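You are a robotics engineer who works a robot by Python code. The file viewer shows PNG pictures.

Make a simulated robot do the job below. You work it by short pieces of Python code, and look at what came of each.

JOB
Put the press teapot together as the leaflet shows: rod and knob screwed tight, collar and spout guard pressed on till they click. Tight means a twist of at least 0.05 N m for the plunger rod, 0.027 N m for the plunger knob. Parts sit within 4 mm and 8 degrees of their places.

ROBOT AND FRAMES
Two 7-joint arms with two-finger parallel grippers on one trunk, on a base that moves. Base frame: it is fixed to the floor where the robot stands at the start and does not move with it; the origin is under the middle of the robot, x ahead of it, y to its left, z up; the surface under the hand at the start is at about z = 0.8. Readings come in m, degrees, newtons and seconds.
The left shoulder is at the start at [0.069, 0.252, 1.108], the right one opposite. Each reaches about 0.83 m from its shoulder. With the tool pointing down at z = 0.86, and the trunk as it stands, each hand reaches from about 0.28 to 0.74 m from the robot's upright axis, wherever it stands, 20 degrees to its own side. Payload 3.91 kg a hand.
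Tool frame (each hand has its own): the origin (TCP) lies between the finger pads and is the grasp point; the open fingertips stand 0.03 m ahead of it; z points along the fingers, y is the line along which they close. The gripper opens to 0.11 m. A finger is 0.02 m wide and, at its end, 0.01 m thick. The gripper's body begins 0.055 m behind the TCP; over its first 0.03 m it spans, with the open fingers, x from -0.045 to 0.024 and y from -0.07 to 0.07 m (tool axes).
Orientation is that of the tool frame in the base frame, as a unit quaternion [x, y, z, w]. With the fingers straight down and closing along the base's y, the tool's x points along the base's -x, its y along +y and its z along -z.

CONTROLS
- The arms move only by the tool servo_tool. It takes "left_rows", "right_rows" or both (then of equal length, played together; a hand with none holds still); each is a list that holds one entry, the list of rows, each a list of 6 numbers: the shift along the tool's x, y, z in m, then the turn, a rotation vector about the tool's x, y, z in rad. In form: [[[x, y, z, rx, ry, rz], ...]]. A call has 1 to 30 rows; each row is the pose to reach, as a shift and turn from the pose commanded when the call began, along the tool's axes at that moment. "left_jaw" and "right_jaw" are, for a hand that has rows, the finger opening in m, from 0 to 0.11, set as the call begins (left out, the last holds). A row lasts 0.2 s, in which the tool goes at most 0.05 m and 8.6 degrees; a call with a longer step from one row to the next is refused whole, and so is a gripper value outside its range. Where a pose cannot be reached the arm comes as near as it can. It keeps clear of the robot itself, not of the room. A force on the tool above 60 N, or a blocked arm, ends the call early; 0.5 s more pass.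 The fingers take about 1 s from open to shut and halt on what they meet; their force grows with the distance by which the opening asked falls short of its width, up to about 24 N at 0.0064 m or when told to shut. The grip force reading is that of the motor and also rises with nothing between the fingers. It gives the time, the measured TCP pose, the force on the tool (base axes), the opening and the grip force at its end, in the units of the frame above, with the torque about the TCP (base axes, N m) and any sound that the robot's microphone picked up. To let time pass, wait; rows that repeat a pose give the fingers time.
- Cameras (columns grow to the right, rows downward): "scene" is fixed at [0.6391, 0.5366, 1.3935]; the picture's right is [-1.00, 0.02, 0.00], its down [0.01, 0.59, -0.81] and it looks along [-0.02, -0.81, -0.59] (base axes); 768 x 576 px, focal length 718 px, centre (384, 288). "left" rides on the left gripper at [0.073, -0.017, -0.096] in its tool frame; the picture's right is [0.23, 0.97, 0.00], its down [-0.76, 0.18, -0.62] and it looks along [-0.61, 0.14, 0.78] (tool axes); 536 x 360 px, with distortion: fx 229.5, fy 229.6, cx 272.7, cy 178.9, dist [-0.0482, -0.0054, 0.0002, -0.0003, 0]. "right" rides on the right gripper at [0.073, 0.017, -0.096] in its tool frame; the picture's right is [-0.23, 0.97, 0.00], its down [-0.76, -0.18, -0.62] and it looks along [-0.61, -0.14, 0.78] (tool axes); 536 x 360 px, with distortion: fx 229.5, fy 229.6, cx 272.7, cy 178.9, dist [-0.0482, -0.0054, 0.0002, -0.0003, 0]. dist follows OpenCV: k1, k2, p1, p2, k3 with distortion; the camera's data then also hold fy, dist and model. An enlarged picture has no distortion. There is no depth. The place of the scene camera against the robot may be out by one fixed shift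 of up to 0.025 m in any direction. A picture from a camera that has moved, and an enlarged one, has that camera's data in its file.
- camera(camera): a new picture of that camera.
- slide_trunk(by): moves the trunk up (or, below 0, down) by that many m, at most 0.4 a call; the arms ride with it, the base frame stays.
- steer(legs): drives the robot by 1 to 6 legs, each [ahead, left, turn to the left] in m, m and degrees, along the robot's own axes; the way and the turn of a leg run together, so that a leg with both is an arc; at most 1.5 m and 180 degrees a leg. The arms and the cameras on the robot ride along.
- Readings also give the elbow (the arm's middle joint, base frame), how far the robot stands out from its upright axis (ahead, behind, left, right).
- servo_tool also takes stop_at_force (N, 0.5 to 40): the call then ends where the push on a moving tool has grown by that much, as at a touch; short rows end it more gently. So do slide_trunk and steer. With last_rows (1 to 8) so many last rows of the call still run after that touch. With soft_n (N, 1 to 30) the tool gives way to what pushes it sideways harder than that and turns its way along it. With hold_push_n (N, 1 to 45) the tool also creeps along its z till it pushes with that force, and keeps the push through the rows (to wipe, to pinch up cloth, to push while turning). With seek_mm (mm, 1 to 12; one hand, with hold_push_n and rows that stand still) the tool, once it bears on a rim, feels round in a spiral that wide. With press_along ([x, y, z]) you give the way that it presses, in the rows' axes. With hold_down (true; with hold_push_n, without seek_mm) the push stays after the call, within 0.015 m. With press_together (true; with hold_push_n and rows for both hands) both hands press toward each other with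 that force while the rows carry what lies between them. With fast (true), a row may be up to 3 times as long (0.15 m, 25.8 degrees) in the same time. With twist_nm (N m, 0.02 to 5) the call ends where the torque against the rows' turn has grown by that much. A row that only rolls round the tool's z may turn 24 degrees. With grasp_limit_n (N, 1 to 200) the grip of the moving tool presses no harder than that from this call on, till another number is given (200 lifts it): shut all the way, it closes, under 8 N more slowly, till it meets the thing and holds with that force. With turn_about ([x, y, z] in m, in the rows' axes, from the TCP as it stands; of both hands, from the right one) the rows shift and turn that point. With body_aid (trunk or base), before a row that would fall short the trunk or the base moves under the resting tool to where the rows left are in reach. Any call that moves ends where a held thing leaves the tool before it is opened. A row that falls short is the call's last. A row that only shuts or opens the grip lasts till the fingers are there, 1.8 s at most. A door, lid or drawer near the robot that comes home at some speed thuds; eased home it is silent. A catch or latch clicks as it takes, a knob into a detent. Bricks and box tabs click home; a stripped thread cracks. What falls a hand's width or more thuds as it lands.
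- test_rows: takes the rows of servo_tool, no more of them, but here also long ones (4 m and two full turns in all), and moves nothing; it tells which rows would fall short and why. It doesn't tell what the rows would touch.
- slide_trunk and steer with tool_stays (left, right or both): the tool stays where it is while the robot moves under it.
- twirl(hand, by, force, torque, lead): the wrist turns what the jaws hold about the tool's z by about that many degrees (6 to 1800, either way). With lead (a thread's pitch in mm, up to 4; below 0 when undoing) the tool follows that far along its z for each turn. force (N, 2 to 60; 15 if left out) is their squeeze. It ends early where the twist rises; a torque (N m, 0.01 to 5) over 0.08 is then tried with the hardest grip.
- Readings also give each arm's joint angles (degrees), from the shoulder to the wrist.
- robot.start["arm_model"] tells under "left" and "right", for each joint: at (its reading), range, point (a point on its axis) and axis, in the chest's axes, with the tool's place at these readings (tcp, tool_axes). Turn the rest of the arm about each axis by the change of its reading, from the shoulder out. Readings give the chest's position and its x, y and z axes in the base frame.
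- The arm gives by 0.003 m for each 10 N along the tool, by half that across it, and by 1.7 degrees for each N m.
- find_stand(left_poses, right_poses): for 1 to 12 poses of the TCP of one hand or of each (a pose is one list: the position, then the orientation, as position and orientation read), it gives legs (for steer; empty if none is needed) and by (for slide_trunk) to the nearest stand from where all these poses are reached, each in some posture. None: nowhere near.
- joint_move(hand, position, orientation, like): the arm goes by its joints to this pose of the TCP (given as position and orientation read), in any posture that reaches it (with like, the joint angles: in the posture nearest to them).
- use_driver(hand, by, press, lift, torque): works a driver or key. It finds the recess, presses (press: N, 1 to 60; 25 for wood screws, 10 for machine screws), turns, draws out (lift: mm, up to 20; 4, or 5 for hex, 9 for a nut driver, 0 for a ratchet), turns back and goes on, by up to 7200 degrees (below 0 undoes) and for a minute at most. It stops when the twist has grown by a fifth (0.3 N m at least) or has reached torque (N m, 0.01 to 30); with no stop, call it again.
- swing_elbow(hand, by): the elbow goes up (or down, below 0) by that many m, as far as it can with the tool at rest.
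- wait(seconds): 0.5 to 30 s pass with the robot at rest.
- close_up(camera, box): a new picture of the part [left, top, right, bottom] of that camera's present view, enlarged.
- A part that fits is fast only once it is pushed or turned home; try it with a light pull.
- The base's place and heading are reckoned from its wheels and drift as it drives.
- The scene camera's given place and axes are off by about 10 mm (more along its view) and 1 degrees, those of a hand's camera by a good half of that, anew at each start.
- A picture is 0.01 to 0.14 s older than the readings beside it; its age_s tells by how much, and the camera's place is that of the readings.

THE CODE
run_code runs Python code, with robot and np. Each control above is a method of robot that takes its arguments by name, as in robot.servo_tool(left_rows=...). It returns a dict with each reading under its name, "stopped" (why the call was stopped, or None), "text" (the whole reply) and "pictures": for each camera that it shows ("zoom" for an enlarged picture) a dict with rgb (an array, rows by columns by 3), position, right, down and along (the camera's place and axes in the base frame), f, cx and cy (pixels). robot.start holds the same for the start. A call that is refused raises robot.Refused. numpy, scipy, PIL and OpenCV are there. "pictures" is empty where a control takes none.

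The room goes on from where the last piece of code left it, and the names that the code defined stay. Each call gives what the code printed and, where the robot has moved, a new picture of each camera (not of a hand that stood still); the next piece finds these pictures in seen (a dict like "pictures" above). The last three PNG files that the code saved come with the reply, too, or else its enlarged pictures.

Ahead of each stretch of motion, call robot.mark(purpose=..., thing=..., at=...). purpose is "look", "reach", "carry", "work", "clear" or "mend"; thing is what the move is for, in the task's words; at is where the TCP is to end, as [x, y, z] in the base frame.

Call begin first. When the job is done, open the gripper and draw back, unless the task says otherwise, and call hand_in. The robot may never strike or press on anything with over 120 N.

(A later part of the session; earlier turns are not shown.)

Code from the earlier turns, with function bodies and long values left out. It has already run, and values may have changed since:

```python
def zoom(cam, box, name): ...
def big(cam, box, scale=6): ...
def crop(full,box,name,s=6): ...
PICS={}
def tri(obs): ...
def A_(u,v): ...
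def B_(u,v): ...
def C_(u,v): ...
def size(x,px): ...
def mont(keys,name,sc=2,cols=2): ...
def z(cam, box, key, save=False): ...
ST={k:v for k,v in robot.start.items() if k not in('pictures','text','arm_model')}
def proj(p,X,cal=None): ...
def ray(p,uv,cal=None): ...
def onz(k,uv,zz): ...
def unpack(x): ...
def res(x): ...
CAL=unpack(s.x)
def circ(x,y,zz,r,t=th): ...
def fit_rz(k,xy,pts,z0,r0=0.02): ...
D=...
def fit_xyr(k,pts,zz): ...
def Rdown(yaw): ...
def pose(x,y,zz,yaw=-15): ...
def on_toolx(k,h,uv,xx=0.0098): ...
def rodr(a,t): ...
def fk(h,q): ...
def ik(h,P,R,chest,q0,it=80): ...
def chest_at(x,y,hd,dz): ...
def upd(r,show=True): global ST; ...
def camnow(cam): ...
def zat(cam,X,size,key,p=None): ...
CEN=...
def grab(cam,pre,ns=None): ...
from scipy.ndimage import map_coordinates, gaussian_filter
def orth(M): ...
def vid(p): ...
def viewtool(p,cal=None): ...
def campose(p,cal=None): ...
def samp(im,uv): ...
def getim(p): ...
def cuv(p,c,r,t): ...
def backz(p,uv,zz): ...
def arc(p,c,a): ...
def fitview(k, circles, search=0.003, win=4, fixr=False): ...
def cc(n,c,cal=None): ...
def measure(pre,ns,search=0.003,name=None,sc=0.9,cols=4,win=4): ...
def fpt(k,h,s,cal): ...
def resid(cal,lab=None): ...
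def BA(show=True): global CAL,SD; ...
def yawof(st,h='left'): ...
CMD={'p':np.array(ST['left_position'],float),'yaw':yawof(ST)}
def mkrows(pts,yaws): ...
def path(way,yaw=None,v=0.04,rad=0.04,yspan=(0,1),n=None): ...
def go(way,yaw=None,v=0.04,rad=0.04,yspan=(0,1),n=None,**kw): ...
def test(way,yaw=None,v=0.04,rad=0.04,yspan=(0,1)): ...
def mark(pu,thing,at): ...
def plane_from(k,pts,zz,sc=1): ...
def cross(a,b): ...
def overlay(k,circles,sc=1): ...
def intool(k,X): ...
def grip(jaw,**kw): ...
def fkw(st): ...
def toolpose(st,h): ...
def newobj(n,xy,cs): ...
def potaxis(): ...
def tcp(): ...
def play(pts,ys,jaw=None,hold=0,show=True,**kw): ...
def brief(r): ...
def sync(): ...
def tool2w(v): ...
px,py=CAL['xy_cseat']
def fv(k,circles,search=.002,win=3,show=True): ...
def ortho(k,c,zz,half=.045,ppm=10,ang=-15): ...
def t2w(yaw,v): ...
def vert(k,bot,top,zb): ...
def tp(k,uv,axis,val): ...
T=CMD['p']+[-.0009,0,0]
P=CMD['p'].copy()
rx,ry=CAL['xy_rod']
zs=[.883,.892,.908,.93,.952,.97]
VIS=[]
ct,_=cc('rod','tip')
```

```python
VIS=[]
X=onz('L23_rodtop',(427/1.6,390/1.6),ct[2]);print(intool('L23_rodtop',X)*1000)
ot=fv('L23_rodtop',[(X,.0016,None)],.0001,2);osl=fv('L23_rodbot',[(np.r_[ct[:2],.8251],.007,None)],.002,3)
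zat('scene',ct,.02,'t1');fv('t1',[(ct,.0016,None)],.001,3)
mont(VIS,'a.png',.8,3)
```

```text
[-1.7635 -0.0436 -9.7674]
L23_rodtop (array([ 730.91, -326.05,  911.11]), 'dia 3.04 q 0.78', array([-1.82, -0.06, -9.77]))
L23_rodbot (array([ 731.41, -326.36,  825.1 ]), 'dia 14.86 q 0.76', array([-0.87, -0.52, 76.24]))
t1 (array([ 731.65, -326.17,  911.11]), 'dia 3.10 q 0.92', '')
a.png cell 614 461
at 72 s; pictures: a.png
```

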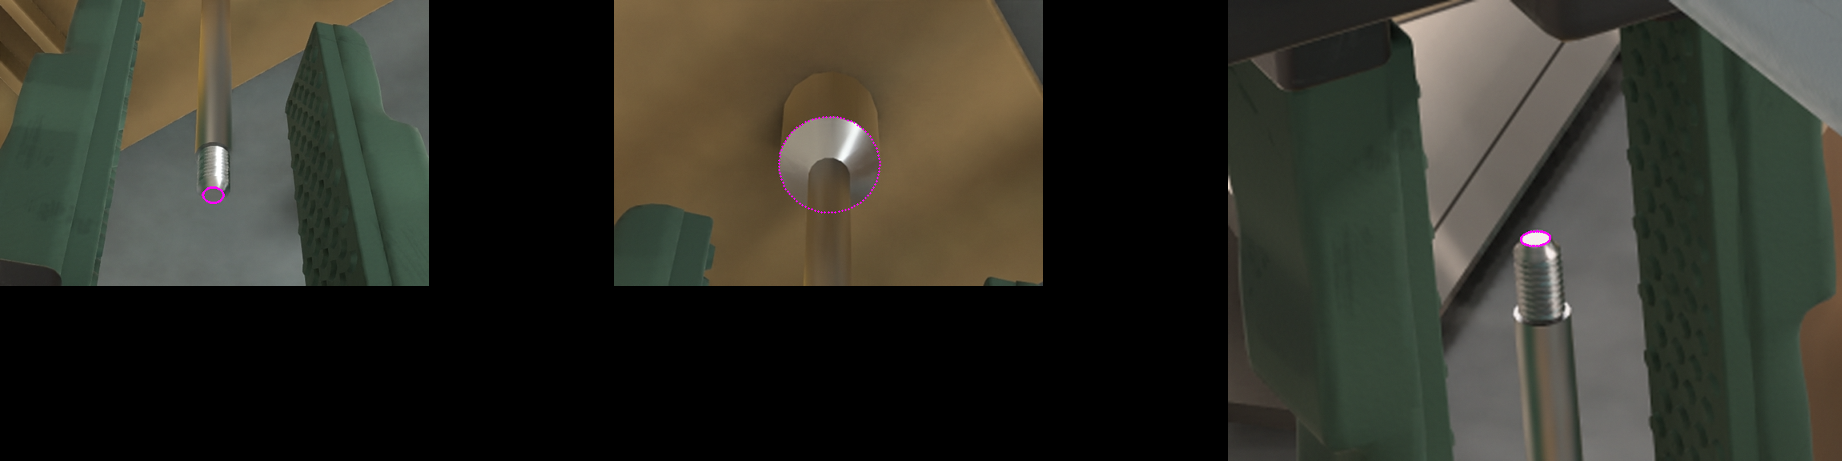

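```python
sync();T=CMD['p']+tool2w([-.001,-.0001,0])
r=play([T],[CMD['yaw']],jaw=0.0,hold=1)
if .002<ST['left_gripper_width']<.008:
    T=np.array([.6545,-.0885,.964])
    mark('carry','plunger rod',[T[0],T[1],.955])
    P=CMD['p'].copy()
    pts,ys=path([[P[0],P[1],1.04],[T[0],T[1],1.04],T],225,v=.03,rad=[.08,.03],yspan=(.08,.95))
    r=play([P+[0,0,.0015],P+[0,0,.004]]+list(pts),[CMD['yaw']]*2+list(ys))
    CEN['h']=([T[0],T[1],.868],.055);CEN['rodtop']=(tcp(),.045)
    grab('left','L24',['h','rodtop','cpot']);grab('scene','S24',['h']);mont(['L24_h','S24_h'],'a.png',1.3)
```

```text
t 72.5 tcp [ 0.7316 -0.3264  0.9003] yaw 119.8 lean [-0.35  0.23] F [-0.1, -0.4, -0.8] T [0.0, -0.01, 0.01] w 0.0053 23.8 q [118.9, 16.1, -92.8, 69.8, -89.0, 87.5, 15.7]
   fk-cmd [ 0.25  0.27 -1.01] -0.0
t 76.8 tcp [ 0.6541 -0.0874  0.9635] yaw -134.8 lean [-0.22 -0.06] F [-0.1, 1.0, -0.4] T [-0.01, 0.01, 0.03] w 0.0051 23.9 q [129.0, 60.4, -93.6, 119.5, -83.1, 91.9, 126.5]
   fk-cmd [-0.4   1.06 -0.52] 0.21
a.png cell 998 749
at 77 s; pictures: scene, left, a.png
```

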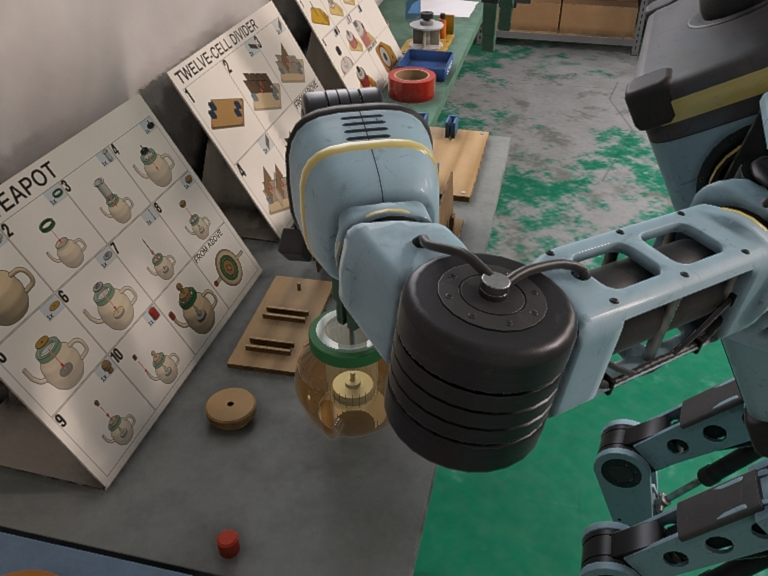

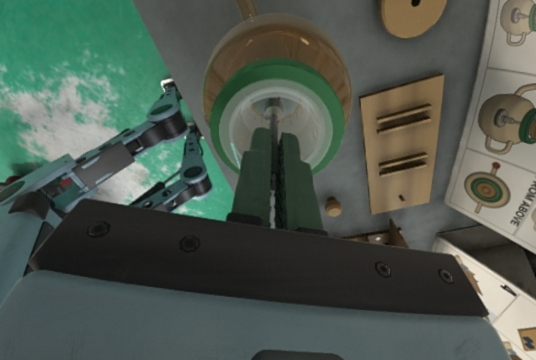

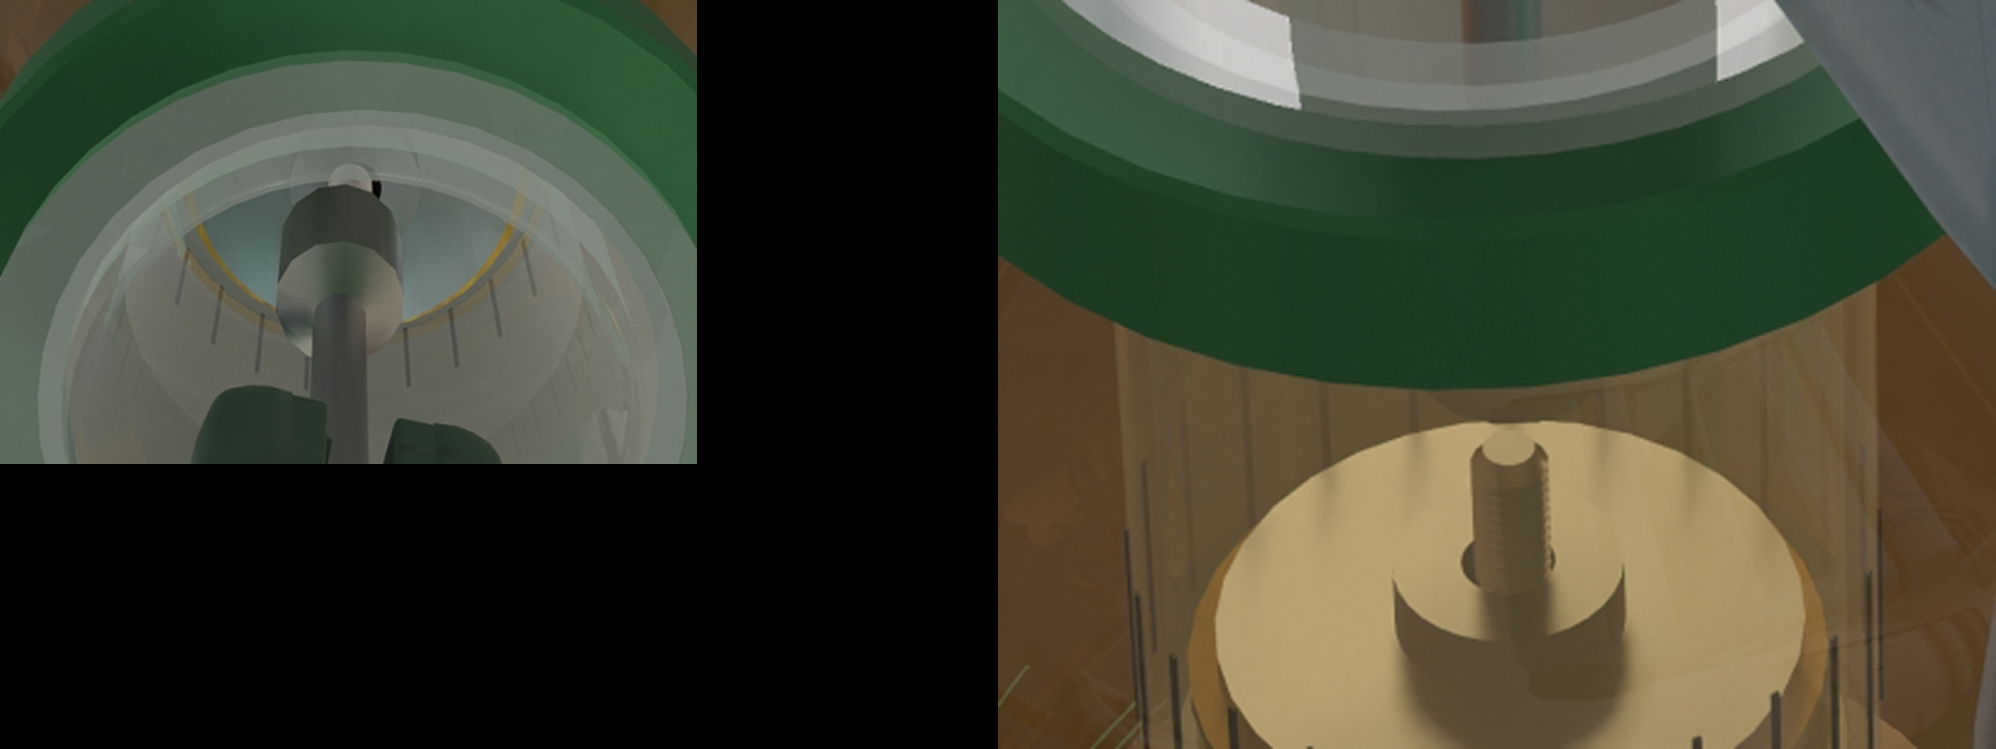

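```python
VIS=[];P=tcp();zb=P[2]-.0935
zat('left',[.6545,-.0885,.87],.026,'L24_z');zat('scene',[.6545,-.0885,.864],.02,'S24_z')
a=fv('L24_z',[(np.r_[P[:2],zb],.007,(-80,80))],.002,3);fv('L24_z',[(np.r_[P[:2],zb+.0177],.007,(-120,120))],.002,3);fv('L24_z',[(np.array([.6545,-.0885,.8485]),.009,(-100,100))],.002,3)
b=fv('S24_z',[(np.r_[P[:2],zb],.007,(-55,55))],.002,4);c_=fv('S24_z',[(np.array([.6542,-.088,.861]),.002,None)],.001,3)
fv('L24_cpot',[(np.array([px,py,.9242]),.0369,(-130,130))],.002,2.5)
mont(VIS,'a.png',.8,3);mont(['L24_z','S24_z'],'b.png',1.3)
print(toolpose(ST,'left'))
```

```text
L24_z (array([653.86, -87.53, 869.98]), 'dia 14.79 q 0.65', array([ 0.09,  0.08, 93.5 ]))
L24_z (array([653.79, -87.76, 887.68]), 'dia 14.83 q 0.74', array([-0.18,  0.16, 75.8 ]))
L24_z (array([655.08, -89.04, 848.5 ]), 'dia 17.92 q 0.44', array([ -0.04,   2.06, 114.97]))
S24_z (array([653.65, -87.98, 869.98]), 'dia 14.63 q 0.64', '')
S24_z (array([654.23, -88.  , 861.  ]), 'dia 4.00 q 0.88', '')
L24_cpot (array([655.23, -88.55, 924.2 ]), 'dia 74.05 q 0.88', array([ 0.14,  1.67, 39.27]))
a.png cell 614 461
b.png cell 998 749
(array([ 0.6541, -0.0874,  0.9635]), array([[ 0.7045,  0.7097, -0.0039],
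       [ 0.7097, -0.7046, -0.0011],
       [-0.0035, -0.002 , -1.    ]]))
at 77 s; pictures: a.png, b.png
```

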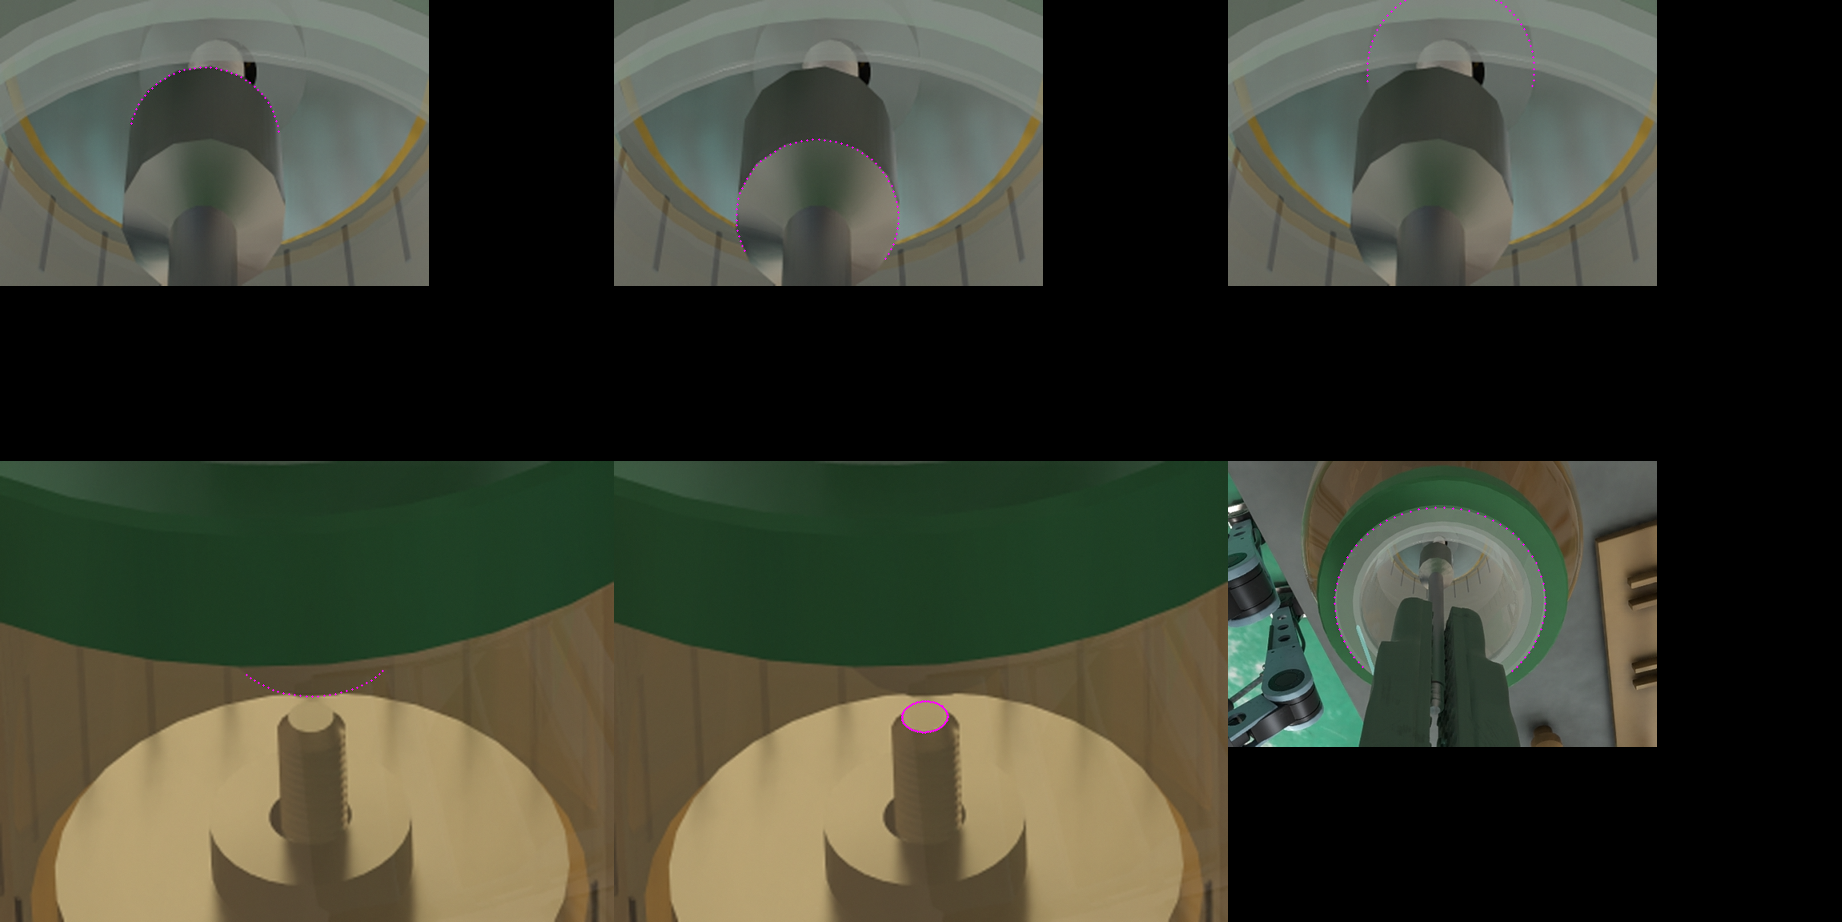

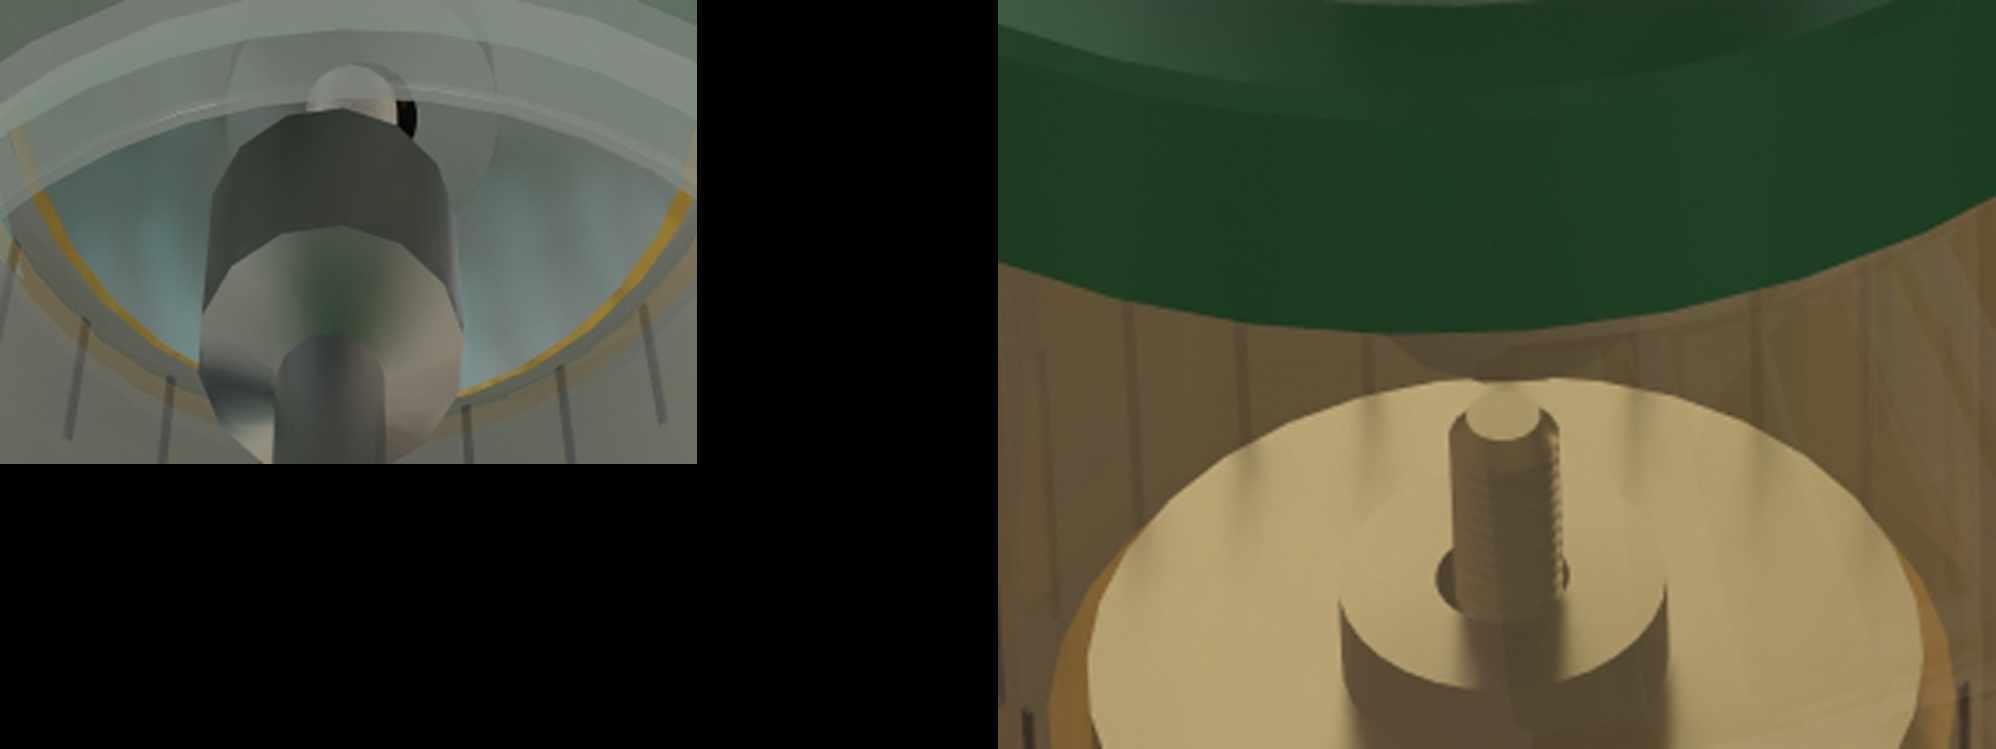

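```python
sync();T=CMD['p']+[.0007,-.00115,0];z0=T[2]
zs=list(z0-np.arange(.002,.0261,.002))
r=play([[T[0],T[1],q] for q in zs],[CMD['yaw']]*len(zs),stop_at_force=3)
print('descent',z0-tcp()[2])
def look_rod(n):
    zat('left',[.6545,-.0885,.865],.03,'L%s_z'%n);zat('scene',[.6545,-.0885,.856],.028,'S%s_z'%n);mont(['L%s_z'%n,'S%s_z'%n],'a.png',1.2)
look_rod(25)
```

```text
t 79.6 tcp [ 0.6552 -0.0888  0.9453] yaw -134.9 lean [-0.14 -0.09] F [0.3, 0.5, -0.9] T [0.0, 0.0, 0.01] w 0.0051 23.8 q [126.8, 60.3, -94.3, 119.6, -85.4, 90.1, 126.5]
   | stopped in row 12 (left hand): the force on the tool changed by as much as was asked; the commanded pose now lies on the row's line, as far along as the tool got
   fk-cmd [0. 0. 0.] 0.0
descent 0.018188859517369038
a.png cell 922 691
at 80 s; pictures: scene, left, a.png
```

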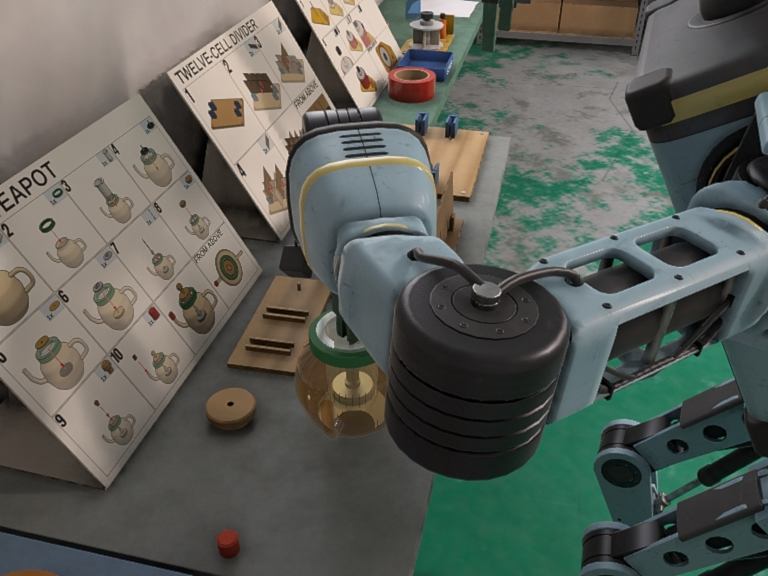

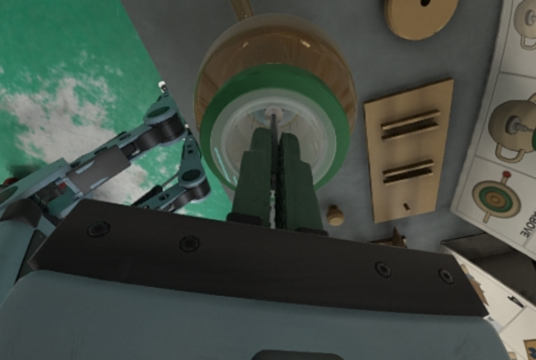

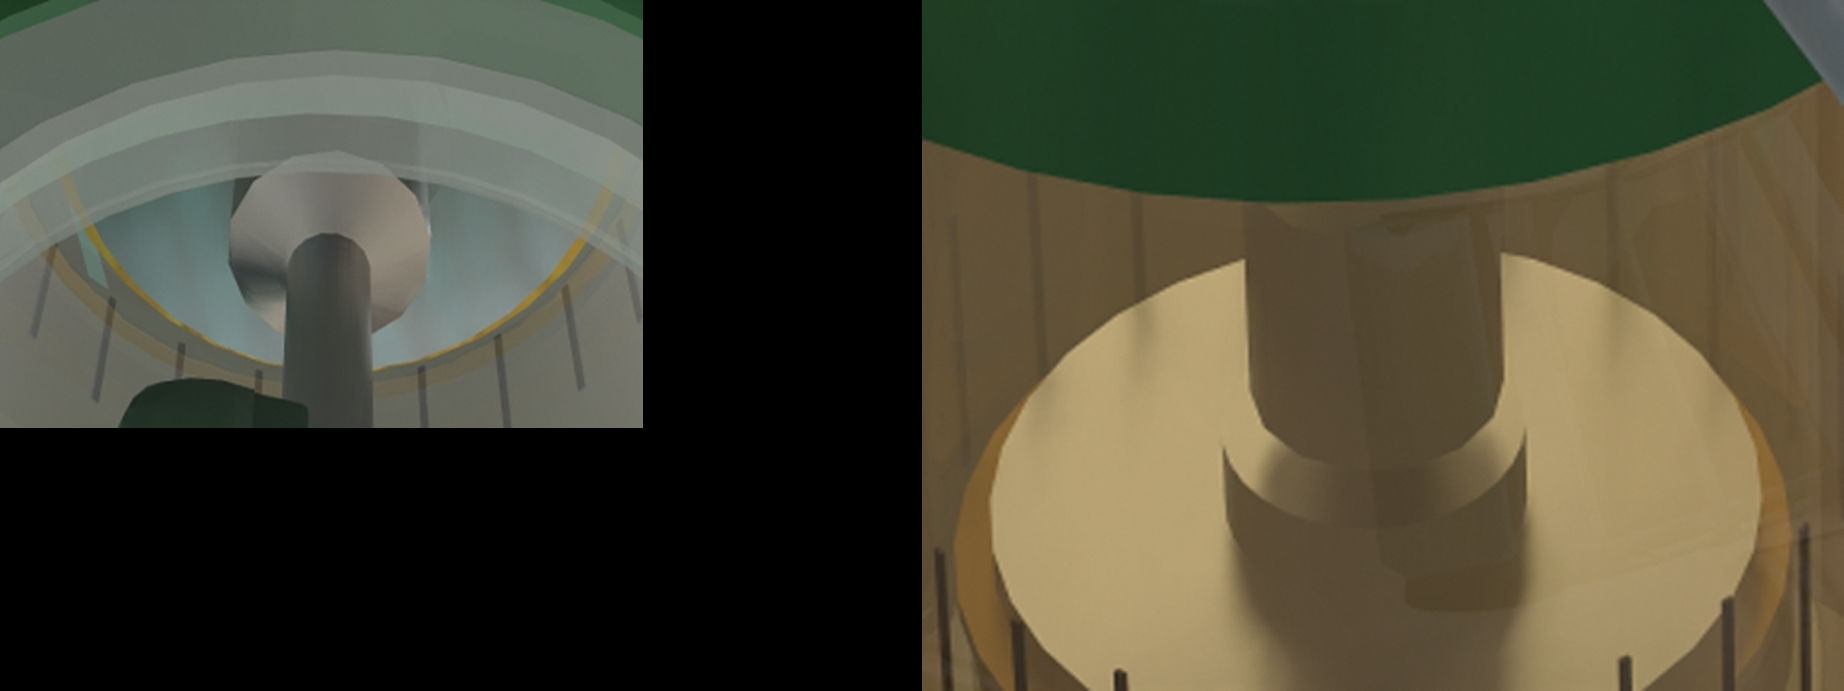

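```python
def gap(k):
    h,_=fitview(k,[(np.array([.6546,-.0889,.8425]),.0229,None)],.002,3)
    c=h[0]['c'];best=[]
    s_,v=fitview(k,[(np.r_[c[:2],.8485+GAP[0]],.0074,(-85,85))],.0008,4)
    print(k,'plate',np.round(c*1000,2),'sleeve',s_[0] and (np.round(s_[0]['c']*1000,2),round(s_[0]['r']*2000,2),round(s_[0]['q'],2)));return v
GAP=[.003];gap('S25_z')
def roll(yaw,step=23.5,**kw):
    n=int(np.ceil(abs(yaw-CMD['yaw'])/step));ys=np.linspace(CMD['yaw'],yaw,n+1)[1:];to=kw.pop('to',CMD['p'])
    return play([CMD['p']+(to-CMD['p'])*(i+1)/n for i in range(n)],ys,**kw)
mark('work','plunger rod',CMD['p']-[0,0,.003])
r=roll(-60,hold_push_n=5,twist_nm=.07)
look_rod(26);GAP=[.0022];gap('S26_z')
```

```text
S25_z plate [654.87 -89.07 842.5 ] sleeve (array([654.57, -89.17, 851.5 ]), np.float64(14.65), np.float64(0.61))
t 83.5 tcp [ 0.6548 -0.0892  0.9441] yaw -60.1 lean [0.12 0.04] F [-0.7, 0.1, 4.8] T [-0.05, 0.06, 0.04] w 0.0051 24.0 q [114.0, 59.9, -79.2, 119.8, -89.2, 96.8, -158.2]
   fk-cmd [0. 0. 0.] 0.0
a.png cell 922 691
S26_z plate [655.   -89.12 842.5 ] sleeve (array([654.75, -89.22, 850.7 ]), np.float64(14.61), np.float64(0.6))
at 84 s; pictures: scene, left, a.png
```

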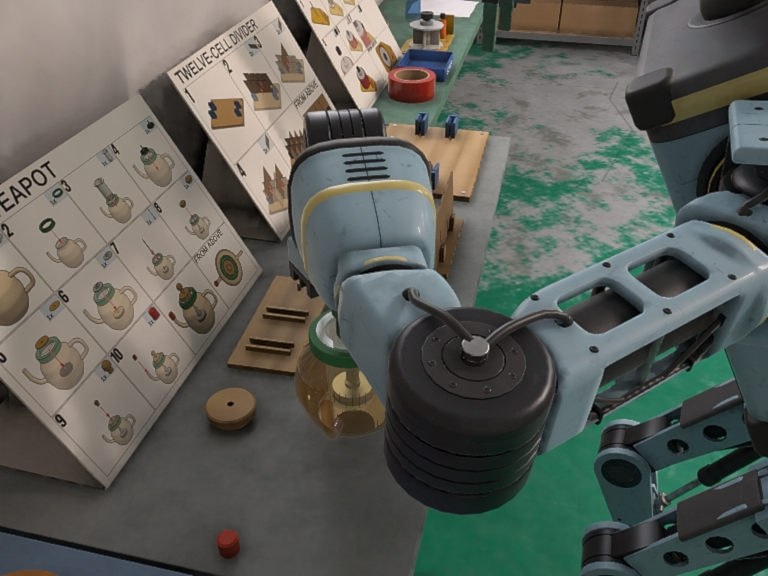

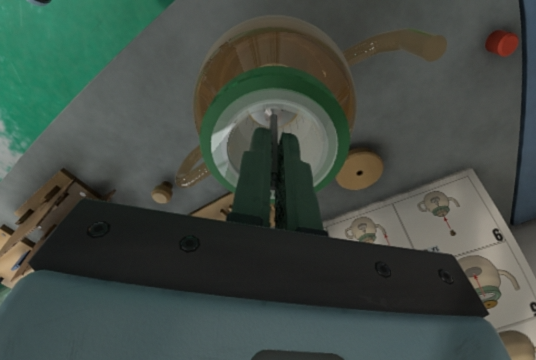

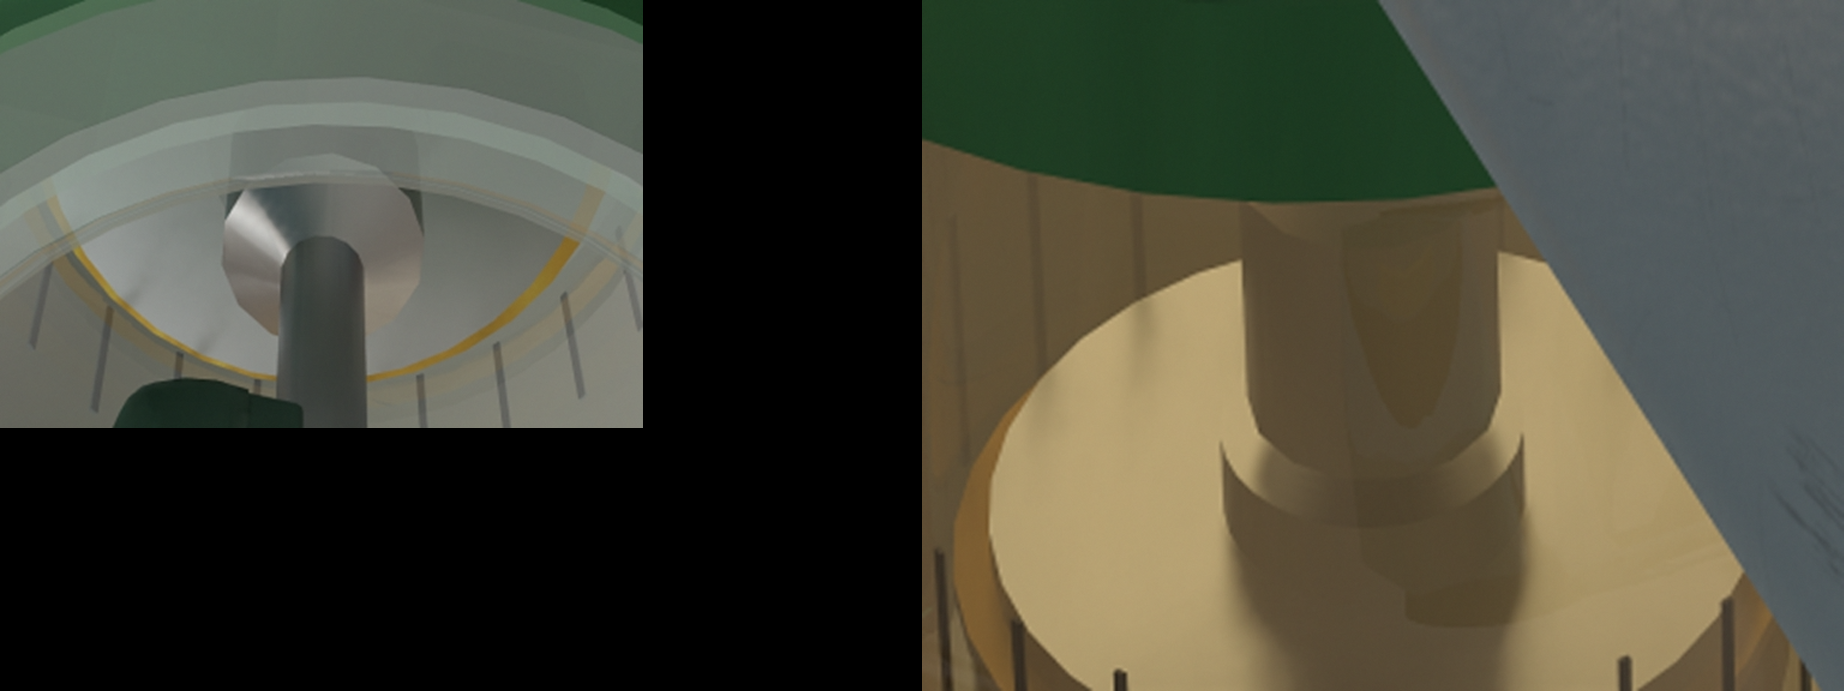

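```python
def back(yaw,jaw,xy=None,zz=None):
    y0=CMD['yaw'];n=int(np.ceil(abs(yaw-y0)/23.5));ys=np.linspace(y0,yaw,n+1)
    return play([CMD['p']]*(n+1),ys,jaw=jaw)
def fwd(yaw,push,tw,step=23.5,lead=1,**kw):
    y0=CMD['yaw'];n=int(np.ceil(abs(yaw-y0)/step));ys=np.r_[[y0]*lead,np.linspace(y0,yaw,n+1)[1:]]
    return play([CMD['p']]*len(ys),ys,jaw=0.0,hold_push_n=push,twist_nm=tw,**kw)
for i in range(2):
    back(240,.013)
    r=fwd(-45,5,.07)
    look_rod(27+i);GAP=[GAP[0]-.0008];gap('S%d_z'%(27+i))
    if r['stopped']: break
```

```text
t 87.4 tcp [ 0.6526 -0.0906  0.9419] yaw -119.7 lean [-0.02  0.09] F [0.8, 0.9, 0.9] T [0.0, 0.01, 0.03] w 0.0127 0.1 q [114.2, 60.0, -79.7, 119.9, -89.2, 96.5, 142.2]
   fk-cmd [-2.13 -1.36 -2.22] 0.25
t 92.1 tcp [ 0.6533 -0.0908  0.9411] yaw -44.9 lean [0.   0.17] F [-0.2, 0.7, 5.2] T [0.07, 0.04, 0.0] w 0.005 24.6 q [106.6, 58.9, -70.7, 119.7, -91.5, 100.7, -143.1]
   fk-cmd [0. 0. 0.] 0.0
a.png cell 922 691
S27_z plate [654.92 -89.12 842.5 ] sleeve (array([654.77, -89.19, 849.9 ]), np.float64(14.62), np.float64(0.62))
t 96.0 tcp [ 0.6526 -0.0903  0.9386] yaw -119.9 lean [-0.11 -0.01] F [0.4, -0.2, -0.1] T [0.02, 0.01, 0.02] w 0.013 0.1 q [104.1, 58.7, -68.2, 119.9, -92.3, 101.5, 141.8]
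   fk-cmd [-0.69  0.52 -2.49] 0.08
t 100.6 tcp [ 0.6539 -0.0909  0.9377] yaw -44.6 lean [-0.27 -0.15] F [0.4, 0.4, 4.5] T [0.02, 0.03, -0.02] w 0.0052 23.3 q [101.2, 58.0, -64.8, 119.5, -93.2, 103.0, -143.3]
   fk-cmd [0. 0. 0.] 0.0
a.png cell 922 691
S28_z plate [654.9  -89.19 842.5 ] sleeve (array([654.84, -89.23, 849.1 ]), np.float64(14.42), np.float64(0.35))
at 101 s; pictures: scene, left, a.png
```

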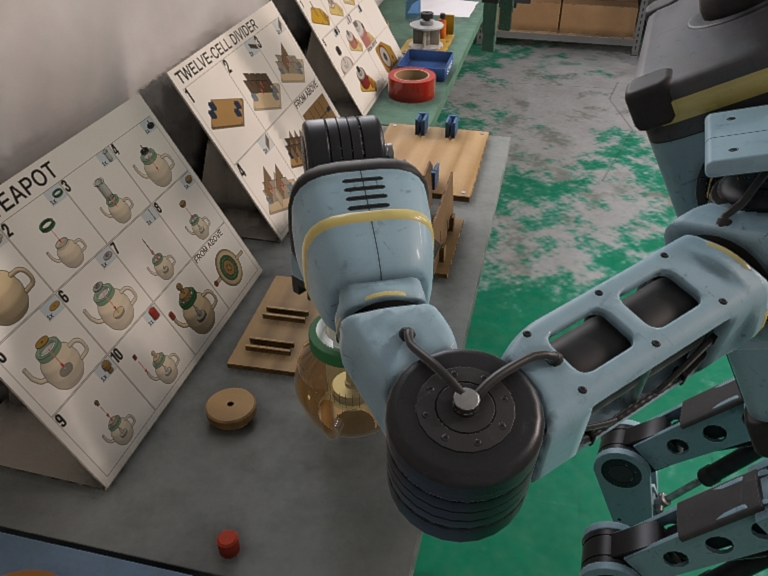

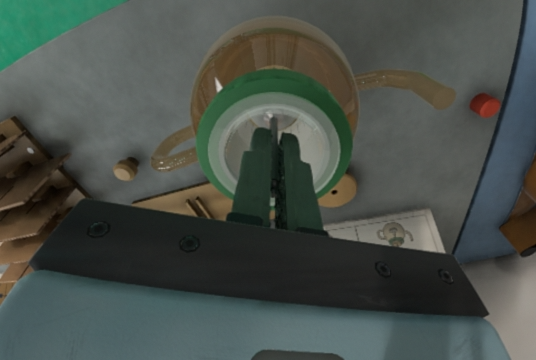

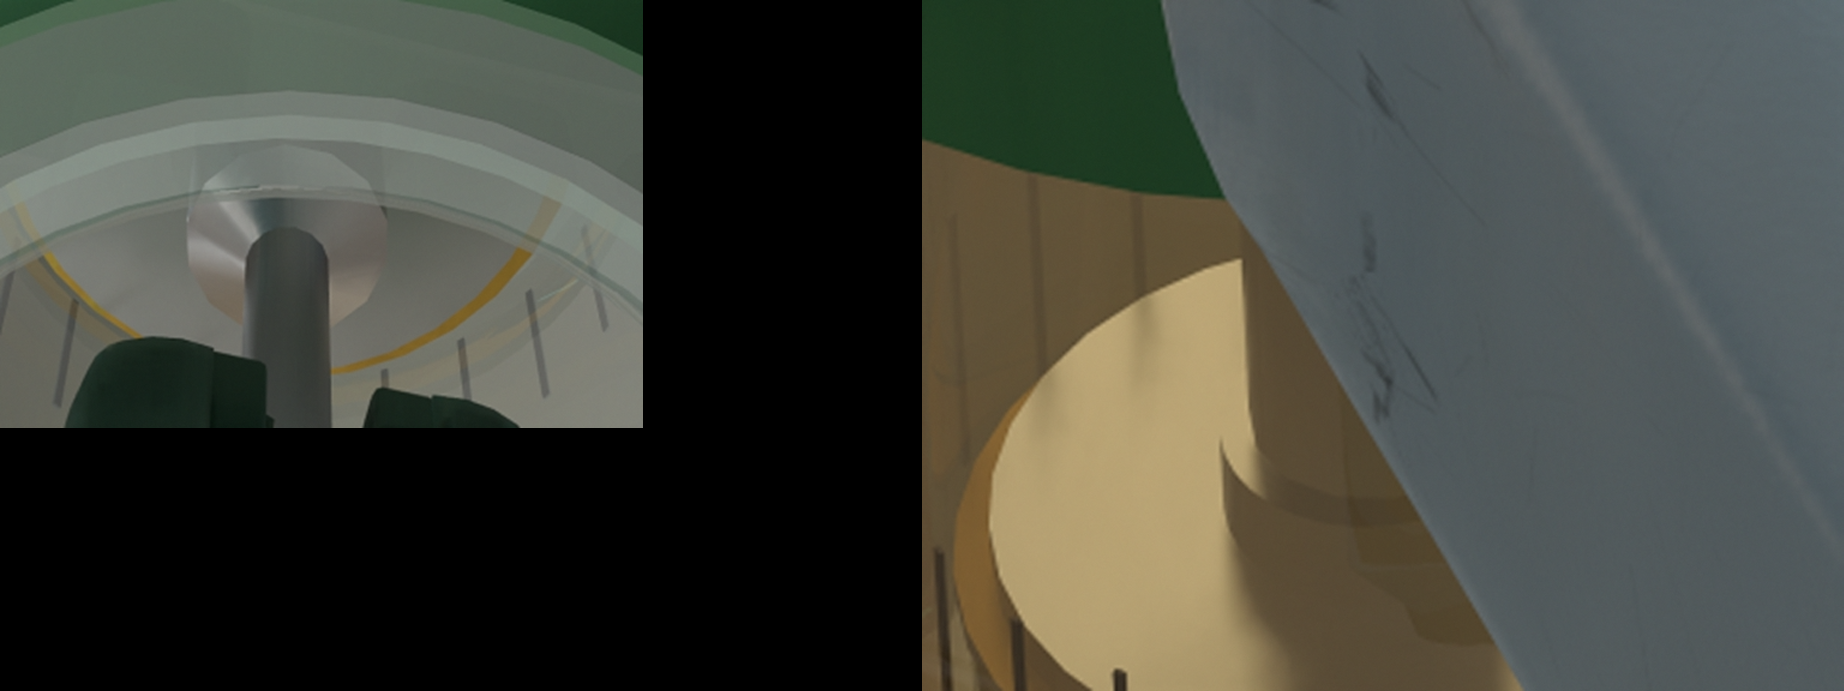

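```python
def back(yaw,jaw,d=(0,0,0)):
    y0=CMD['yaw'];n=int(np.ceil(abs(yaw-y0)/23.5));ys=np.linspace(y0,yaw,n+1)
    return play([CMD['p']+d]*(n+1),ys,jaw=jaw)
back(245,.013,np.array([.0014,.0011,.0025]))
VIS=[];P=tcp();zat('left',[.6548,-.089,.953],.03,'L29_top')
r=fwd(-35,9,.09,step=10,lead=2)
look_rod(29);GAP=[0.0];gap('S29_z');mont(['L29_top'],'b.png',1)
```

```text
t 103.9 tcp [ 0.6545 -0.0904  0.938 ] yaw -115.3 lean [0.   0.15] F [0.5, 0.2, -0.5] T [0.02, 0.02, 0.01] w 0.0131 0.0 q [101.0, 57.8, -64.2, 119.6, -93.5, 103.7, 146.1]
   fk-cmd [-0.76 -0.62 -2.15] -0.33
t 110.9 tcp [ 0.6554 -0.0875  0.9364] yaw -35.2 lean [ 0.21 -0.1 ] F [0.3, 1.2, 10.4] T [0.11, -0.01, -0.03] w 0.005 24.1 q [99.7, 57.8, -62.9, 119.8, -94.1, 103.9, -133.9]
   fk-cmd [0. 0. 0.] 0.0
a.png cell 922 691
S29_z plate [655.63 -88.22 842.5 ] sleeve (array([655.96, -88.63, 848.5 ]), np.float64(14.92), np.float64(0.44))
b.png cell 536 357
at 111 s; pictures: scene, left, a.png, b.png
```

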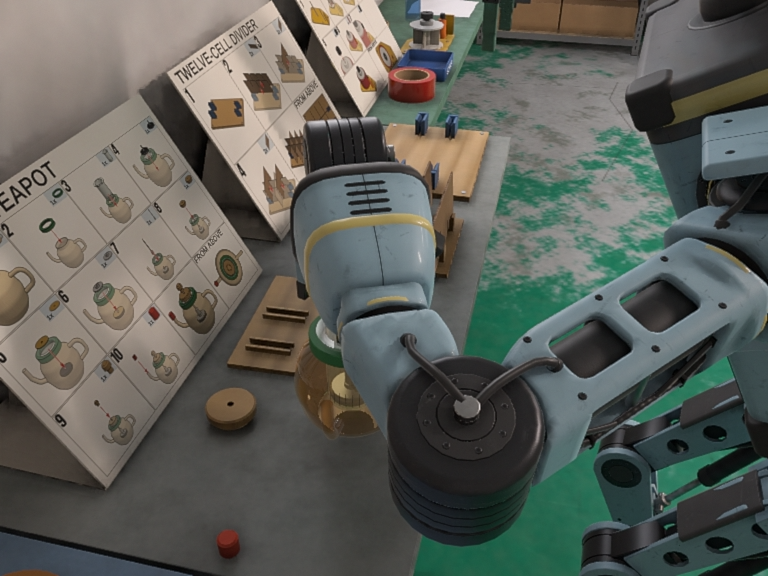

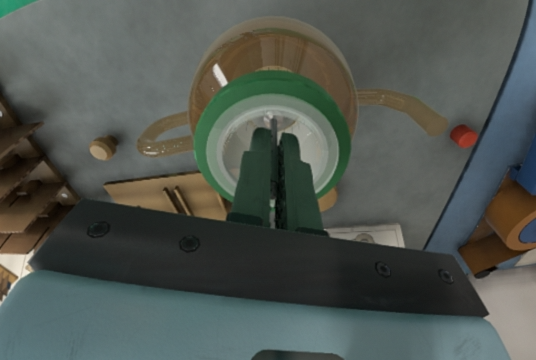

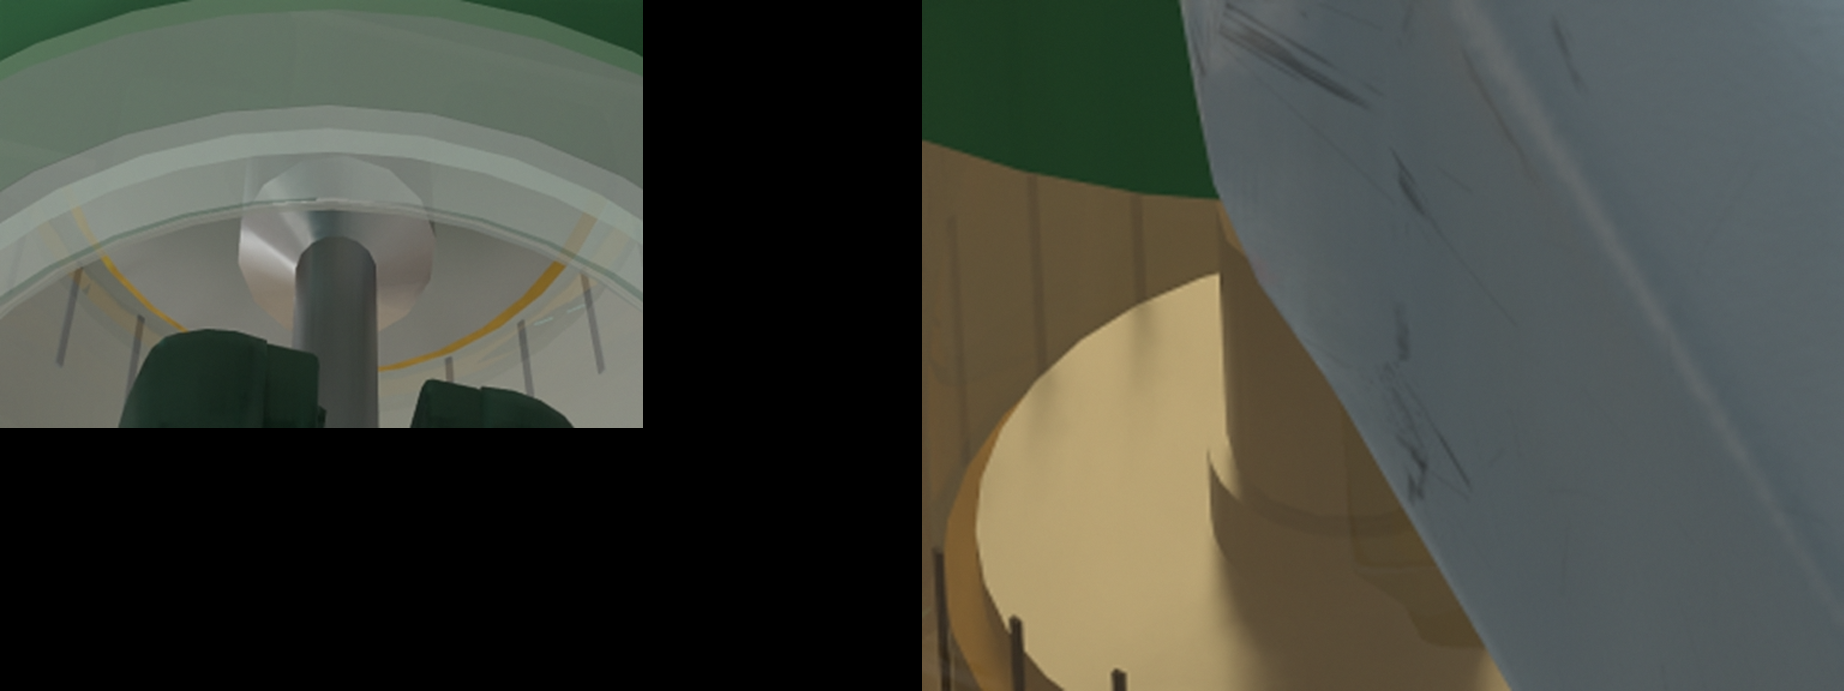

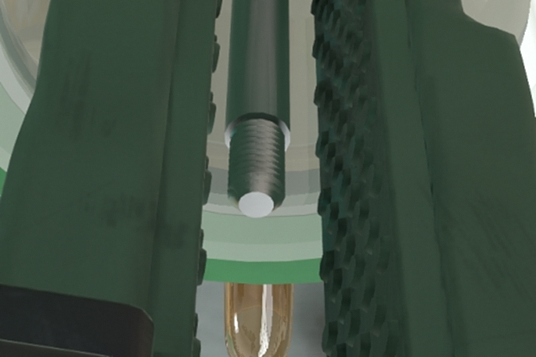

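```python
def radial(k,c,r,a,w=.0006):
    p=PICS[k];im=getim(p);o,_=campose(p);a0=np.arctan2(o[1]-c[1],o[0]-c[0]);t=a0+np.radians(np.arange(a[0],a[1],.5));rs=np.linspace(r-w,r+w,49)
    Q=np.stack([proj(p,circ(*c,q,t)) for q in rs],1);I=samp(im,Q);g=np.linalg.norm(I[:,4:]-I[:,:-4],axis=-1);g=gaussian_filter(g,(1.5,1));return t,rs[2:-2][g.argmax(1)],g.max(1)
def phase(k,c,r,a,Ns,search=.002,w=.0005):
    o,_=fitview(k,[(np.array(c),r,a)],search,3);o=o[0];t,rr,g=radial(k,o['c'],o['r'],a,w);best=[]
    for N in Ns:
        for ph in np.arange(0,360/N,.25):
            d=(t-np.radians(ph))%(2*np.pi/N)-np.pi/N;m=o['r']*np.cos(np.pi/N)/np.cos(d);A=np.c_[np.ones(len(t)),np.cos(t),np.sin(t)];y=rr-m;wt=np.ones(len(t))
            for _ in range(3): e=y-A@np.linalg.lstsq(A*wt[:,None],y*wt,rcond=None)[0];wt=1/np.sqrt(1+(e/4e-5)**2)
            best.append((np.mean(np.log(1+(e/3e-5)**2)),N,ph))
    best.sort();return np.round(o['c']*1000,2),np.round(best[0],2),round(best[-1][0],2)
for n,g_ in zip(range(25,30),[3,2.2,1.4,.6,0]):
    print(n,'yaw',round(yawof(PICS['L%d_z'%n]['st']),1),'sleeve',phase('L%d_z'%n,[.6548,-.089,.8662+g_/1000],.0074,(-130,130),[12,13,14,15,16]),'plate',phase('S%d_z'%n,[.6548,-.089,.8425],.0229,(-150,-45),range(20,34)))
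mont(['S28_z','S29_z'],'a.png',1.2);mont(['L28_z','L29_z'],'b.png',1.7)
```

```text
25 yaw -134.9 sleeve (array([654.92, -89.32, 869.2 ]), array([ 0.49, 14.  ,  2.  ]), np.float64(2.21)) plate (array([654.88, -89.06, 842.5 ]), array([ 0.28, 32.  ,  9.  ]), np.float64(1.9))
26 yaw -60.1 sleeve (array([655.19, -89.43, 868.4 ]), array([ 0.72, 14.  , 24.5 ]), np.float64(2.45)) plate (array([655.01, -89.15, 842.5 ]), array([ 0.29, 32.  ,  5.25]), np.float64(1.8))
27 yaw -44.9 sleeve (array([653.78, -90.84, 867.6 ]), array([ 0.32, 14.  , 22.5 ]), np.float64(2.19)) plate (array([654.92, -89.12, 842.5 ]), array([ 0.29, 32.  ,  4.25]), np.float64(1.81))
28 yaw -44.6 sleeve (array([655.76, -87.57, 866.8 ]), array([ 3.76, 14.  ,  1.5 ]), np.float64(4.0)) plate (array([654.8 , -89.16, 842.5 ]), array([ 0.29, 32.  ,  3.75]), np.float64(1.81))
29 yaw -35.2 sleeve (array([656.81, -88.2 , 866.2 ]), array([ 1.42, 14.  , 24.  ]), np.float64(2.79)) plate (array([655.73, -88.24, 842.5 ]), array([ 0.67, 32.  ,  2.5 ]), np.float64(2.13))
a.png cell 922 691
b.png cell 911 607
at 111 s; pictures: a.png, b.png
```

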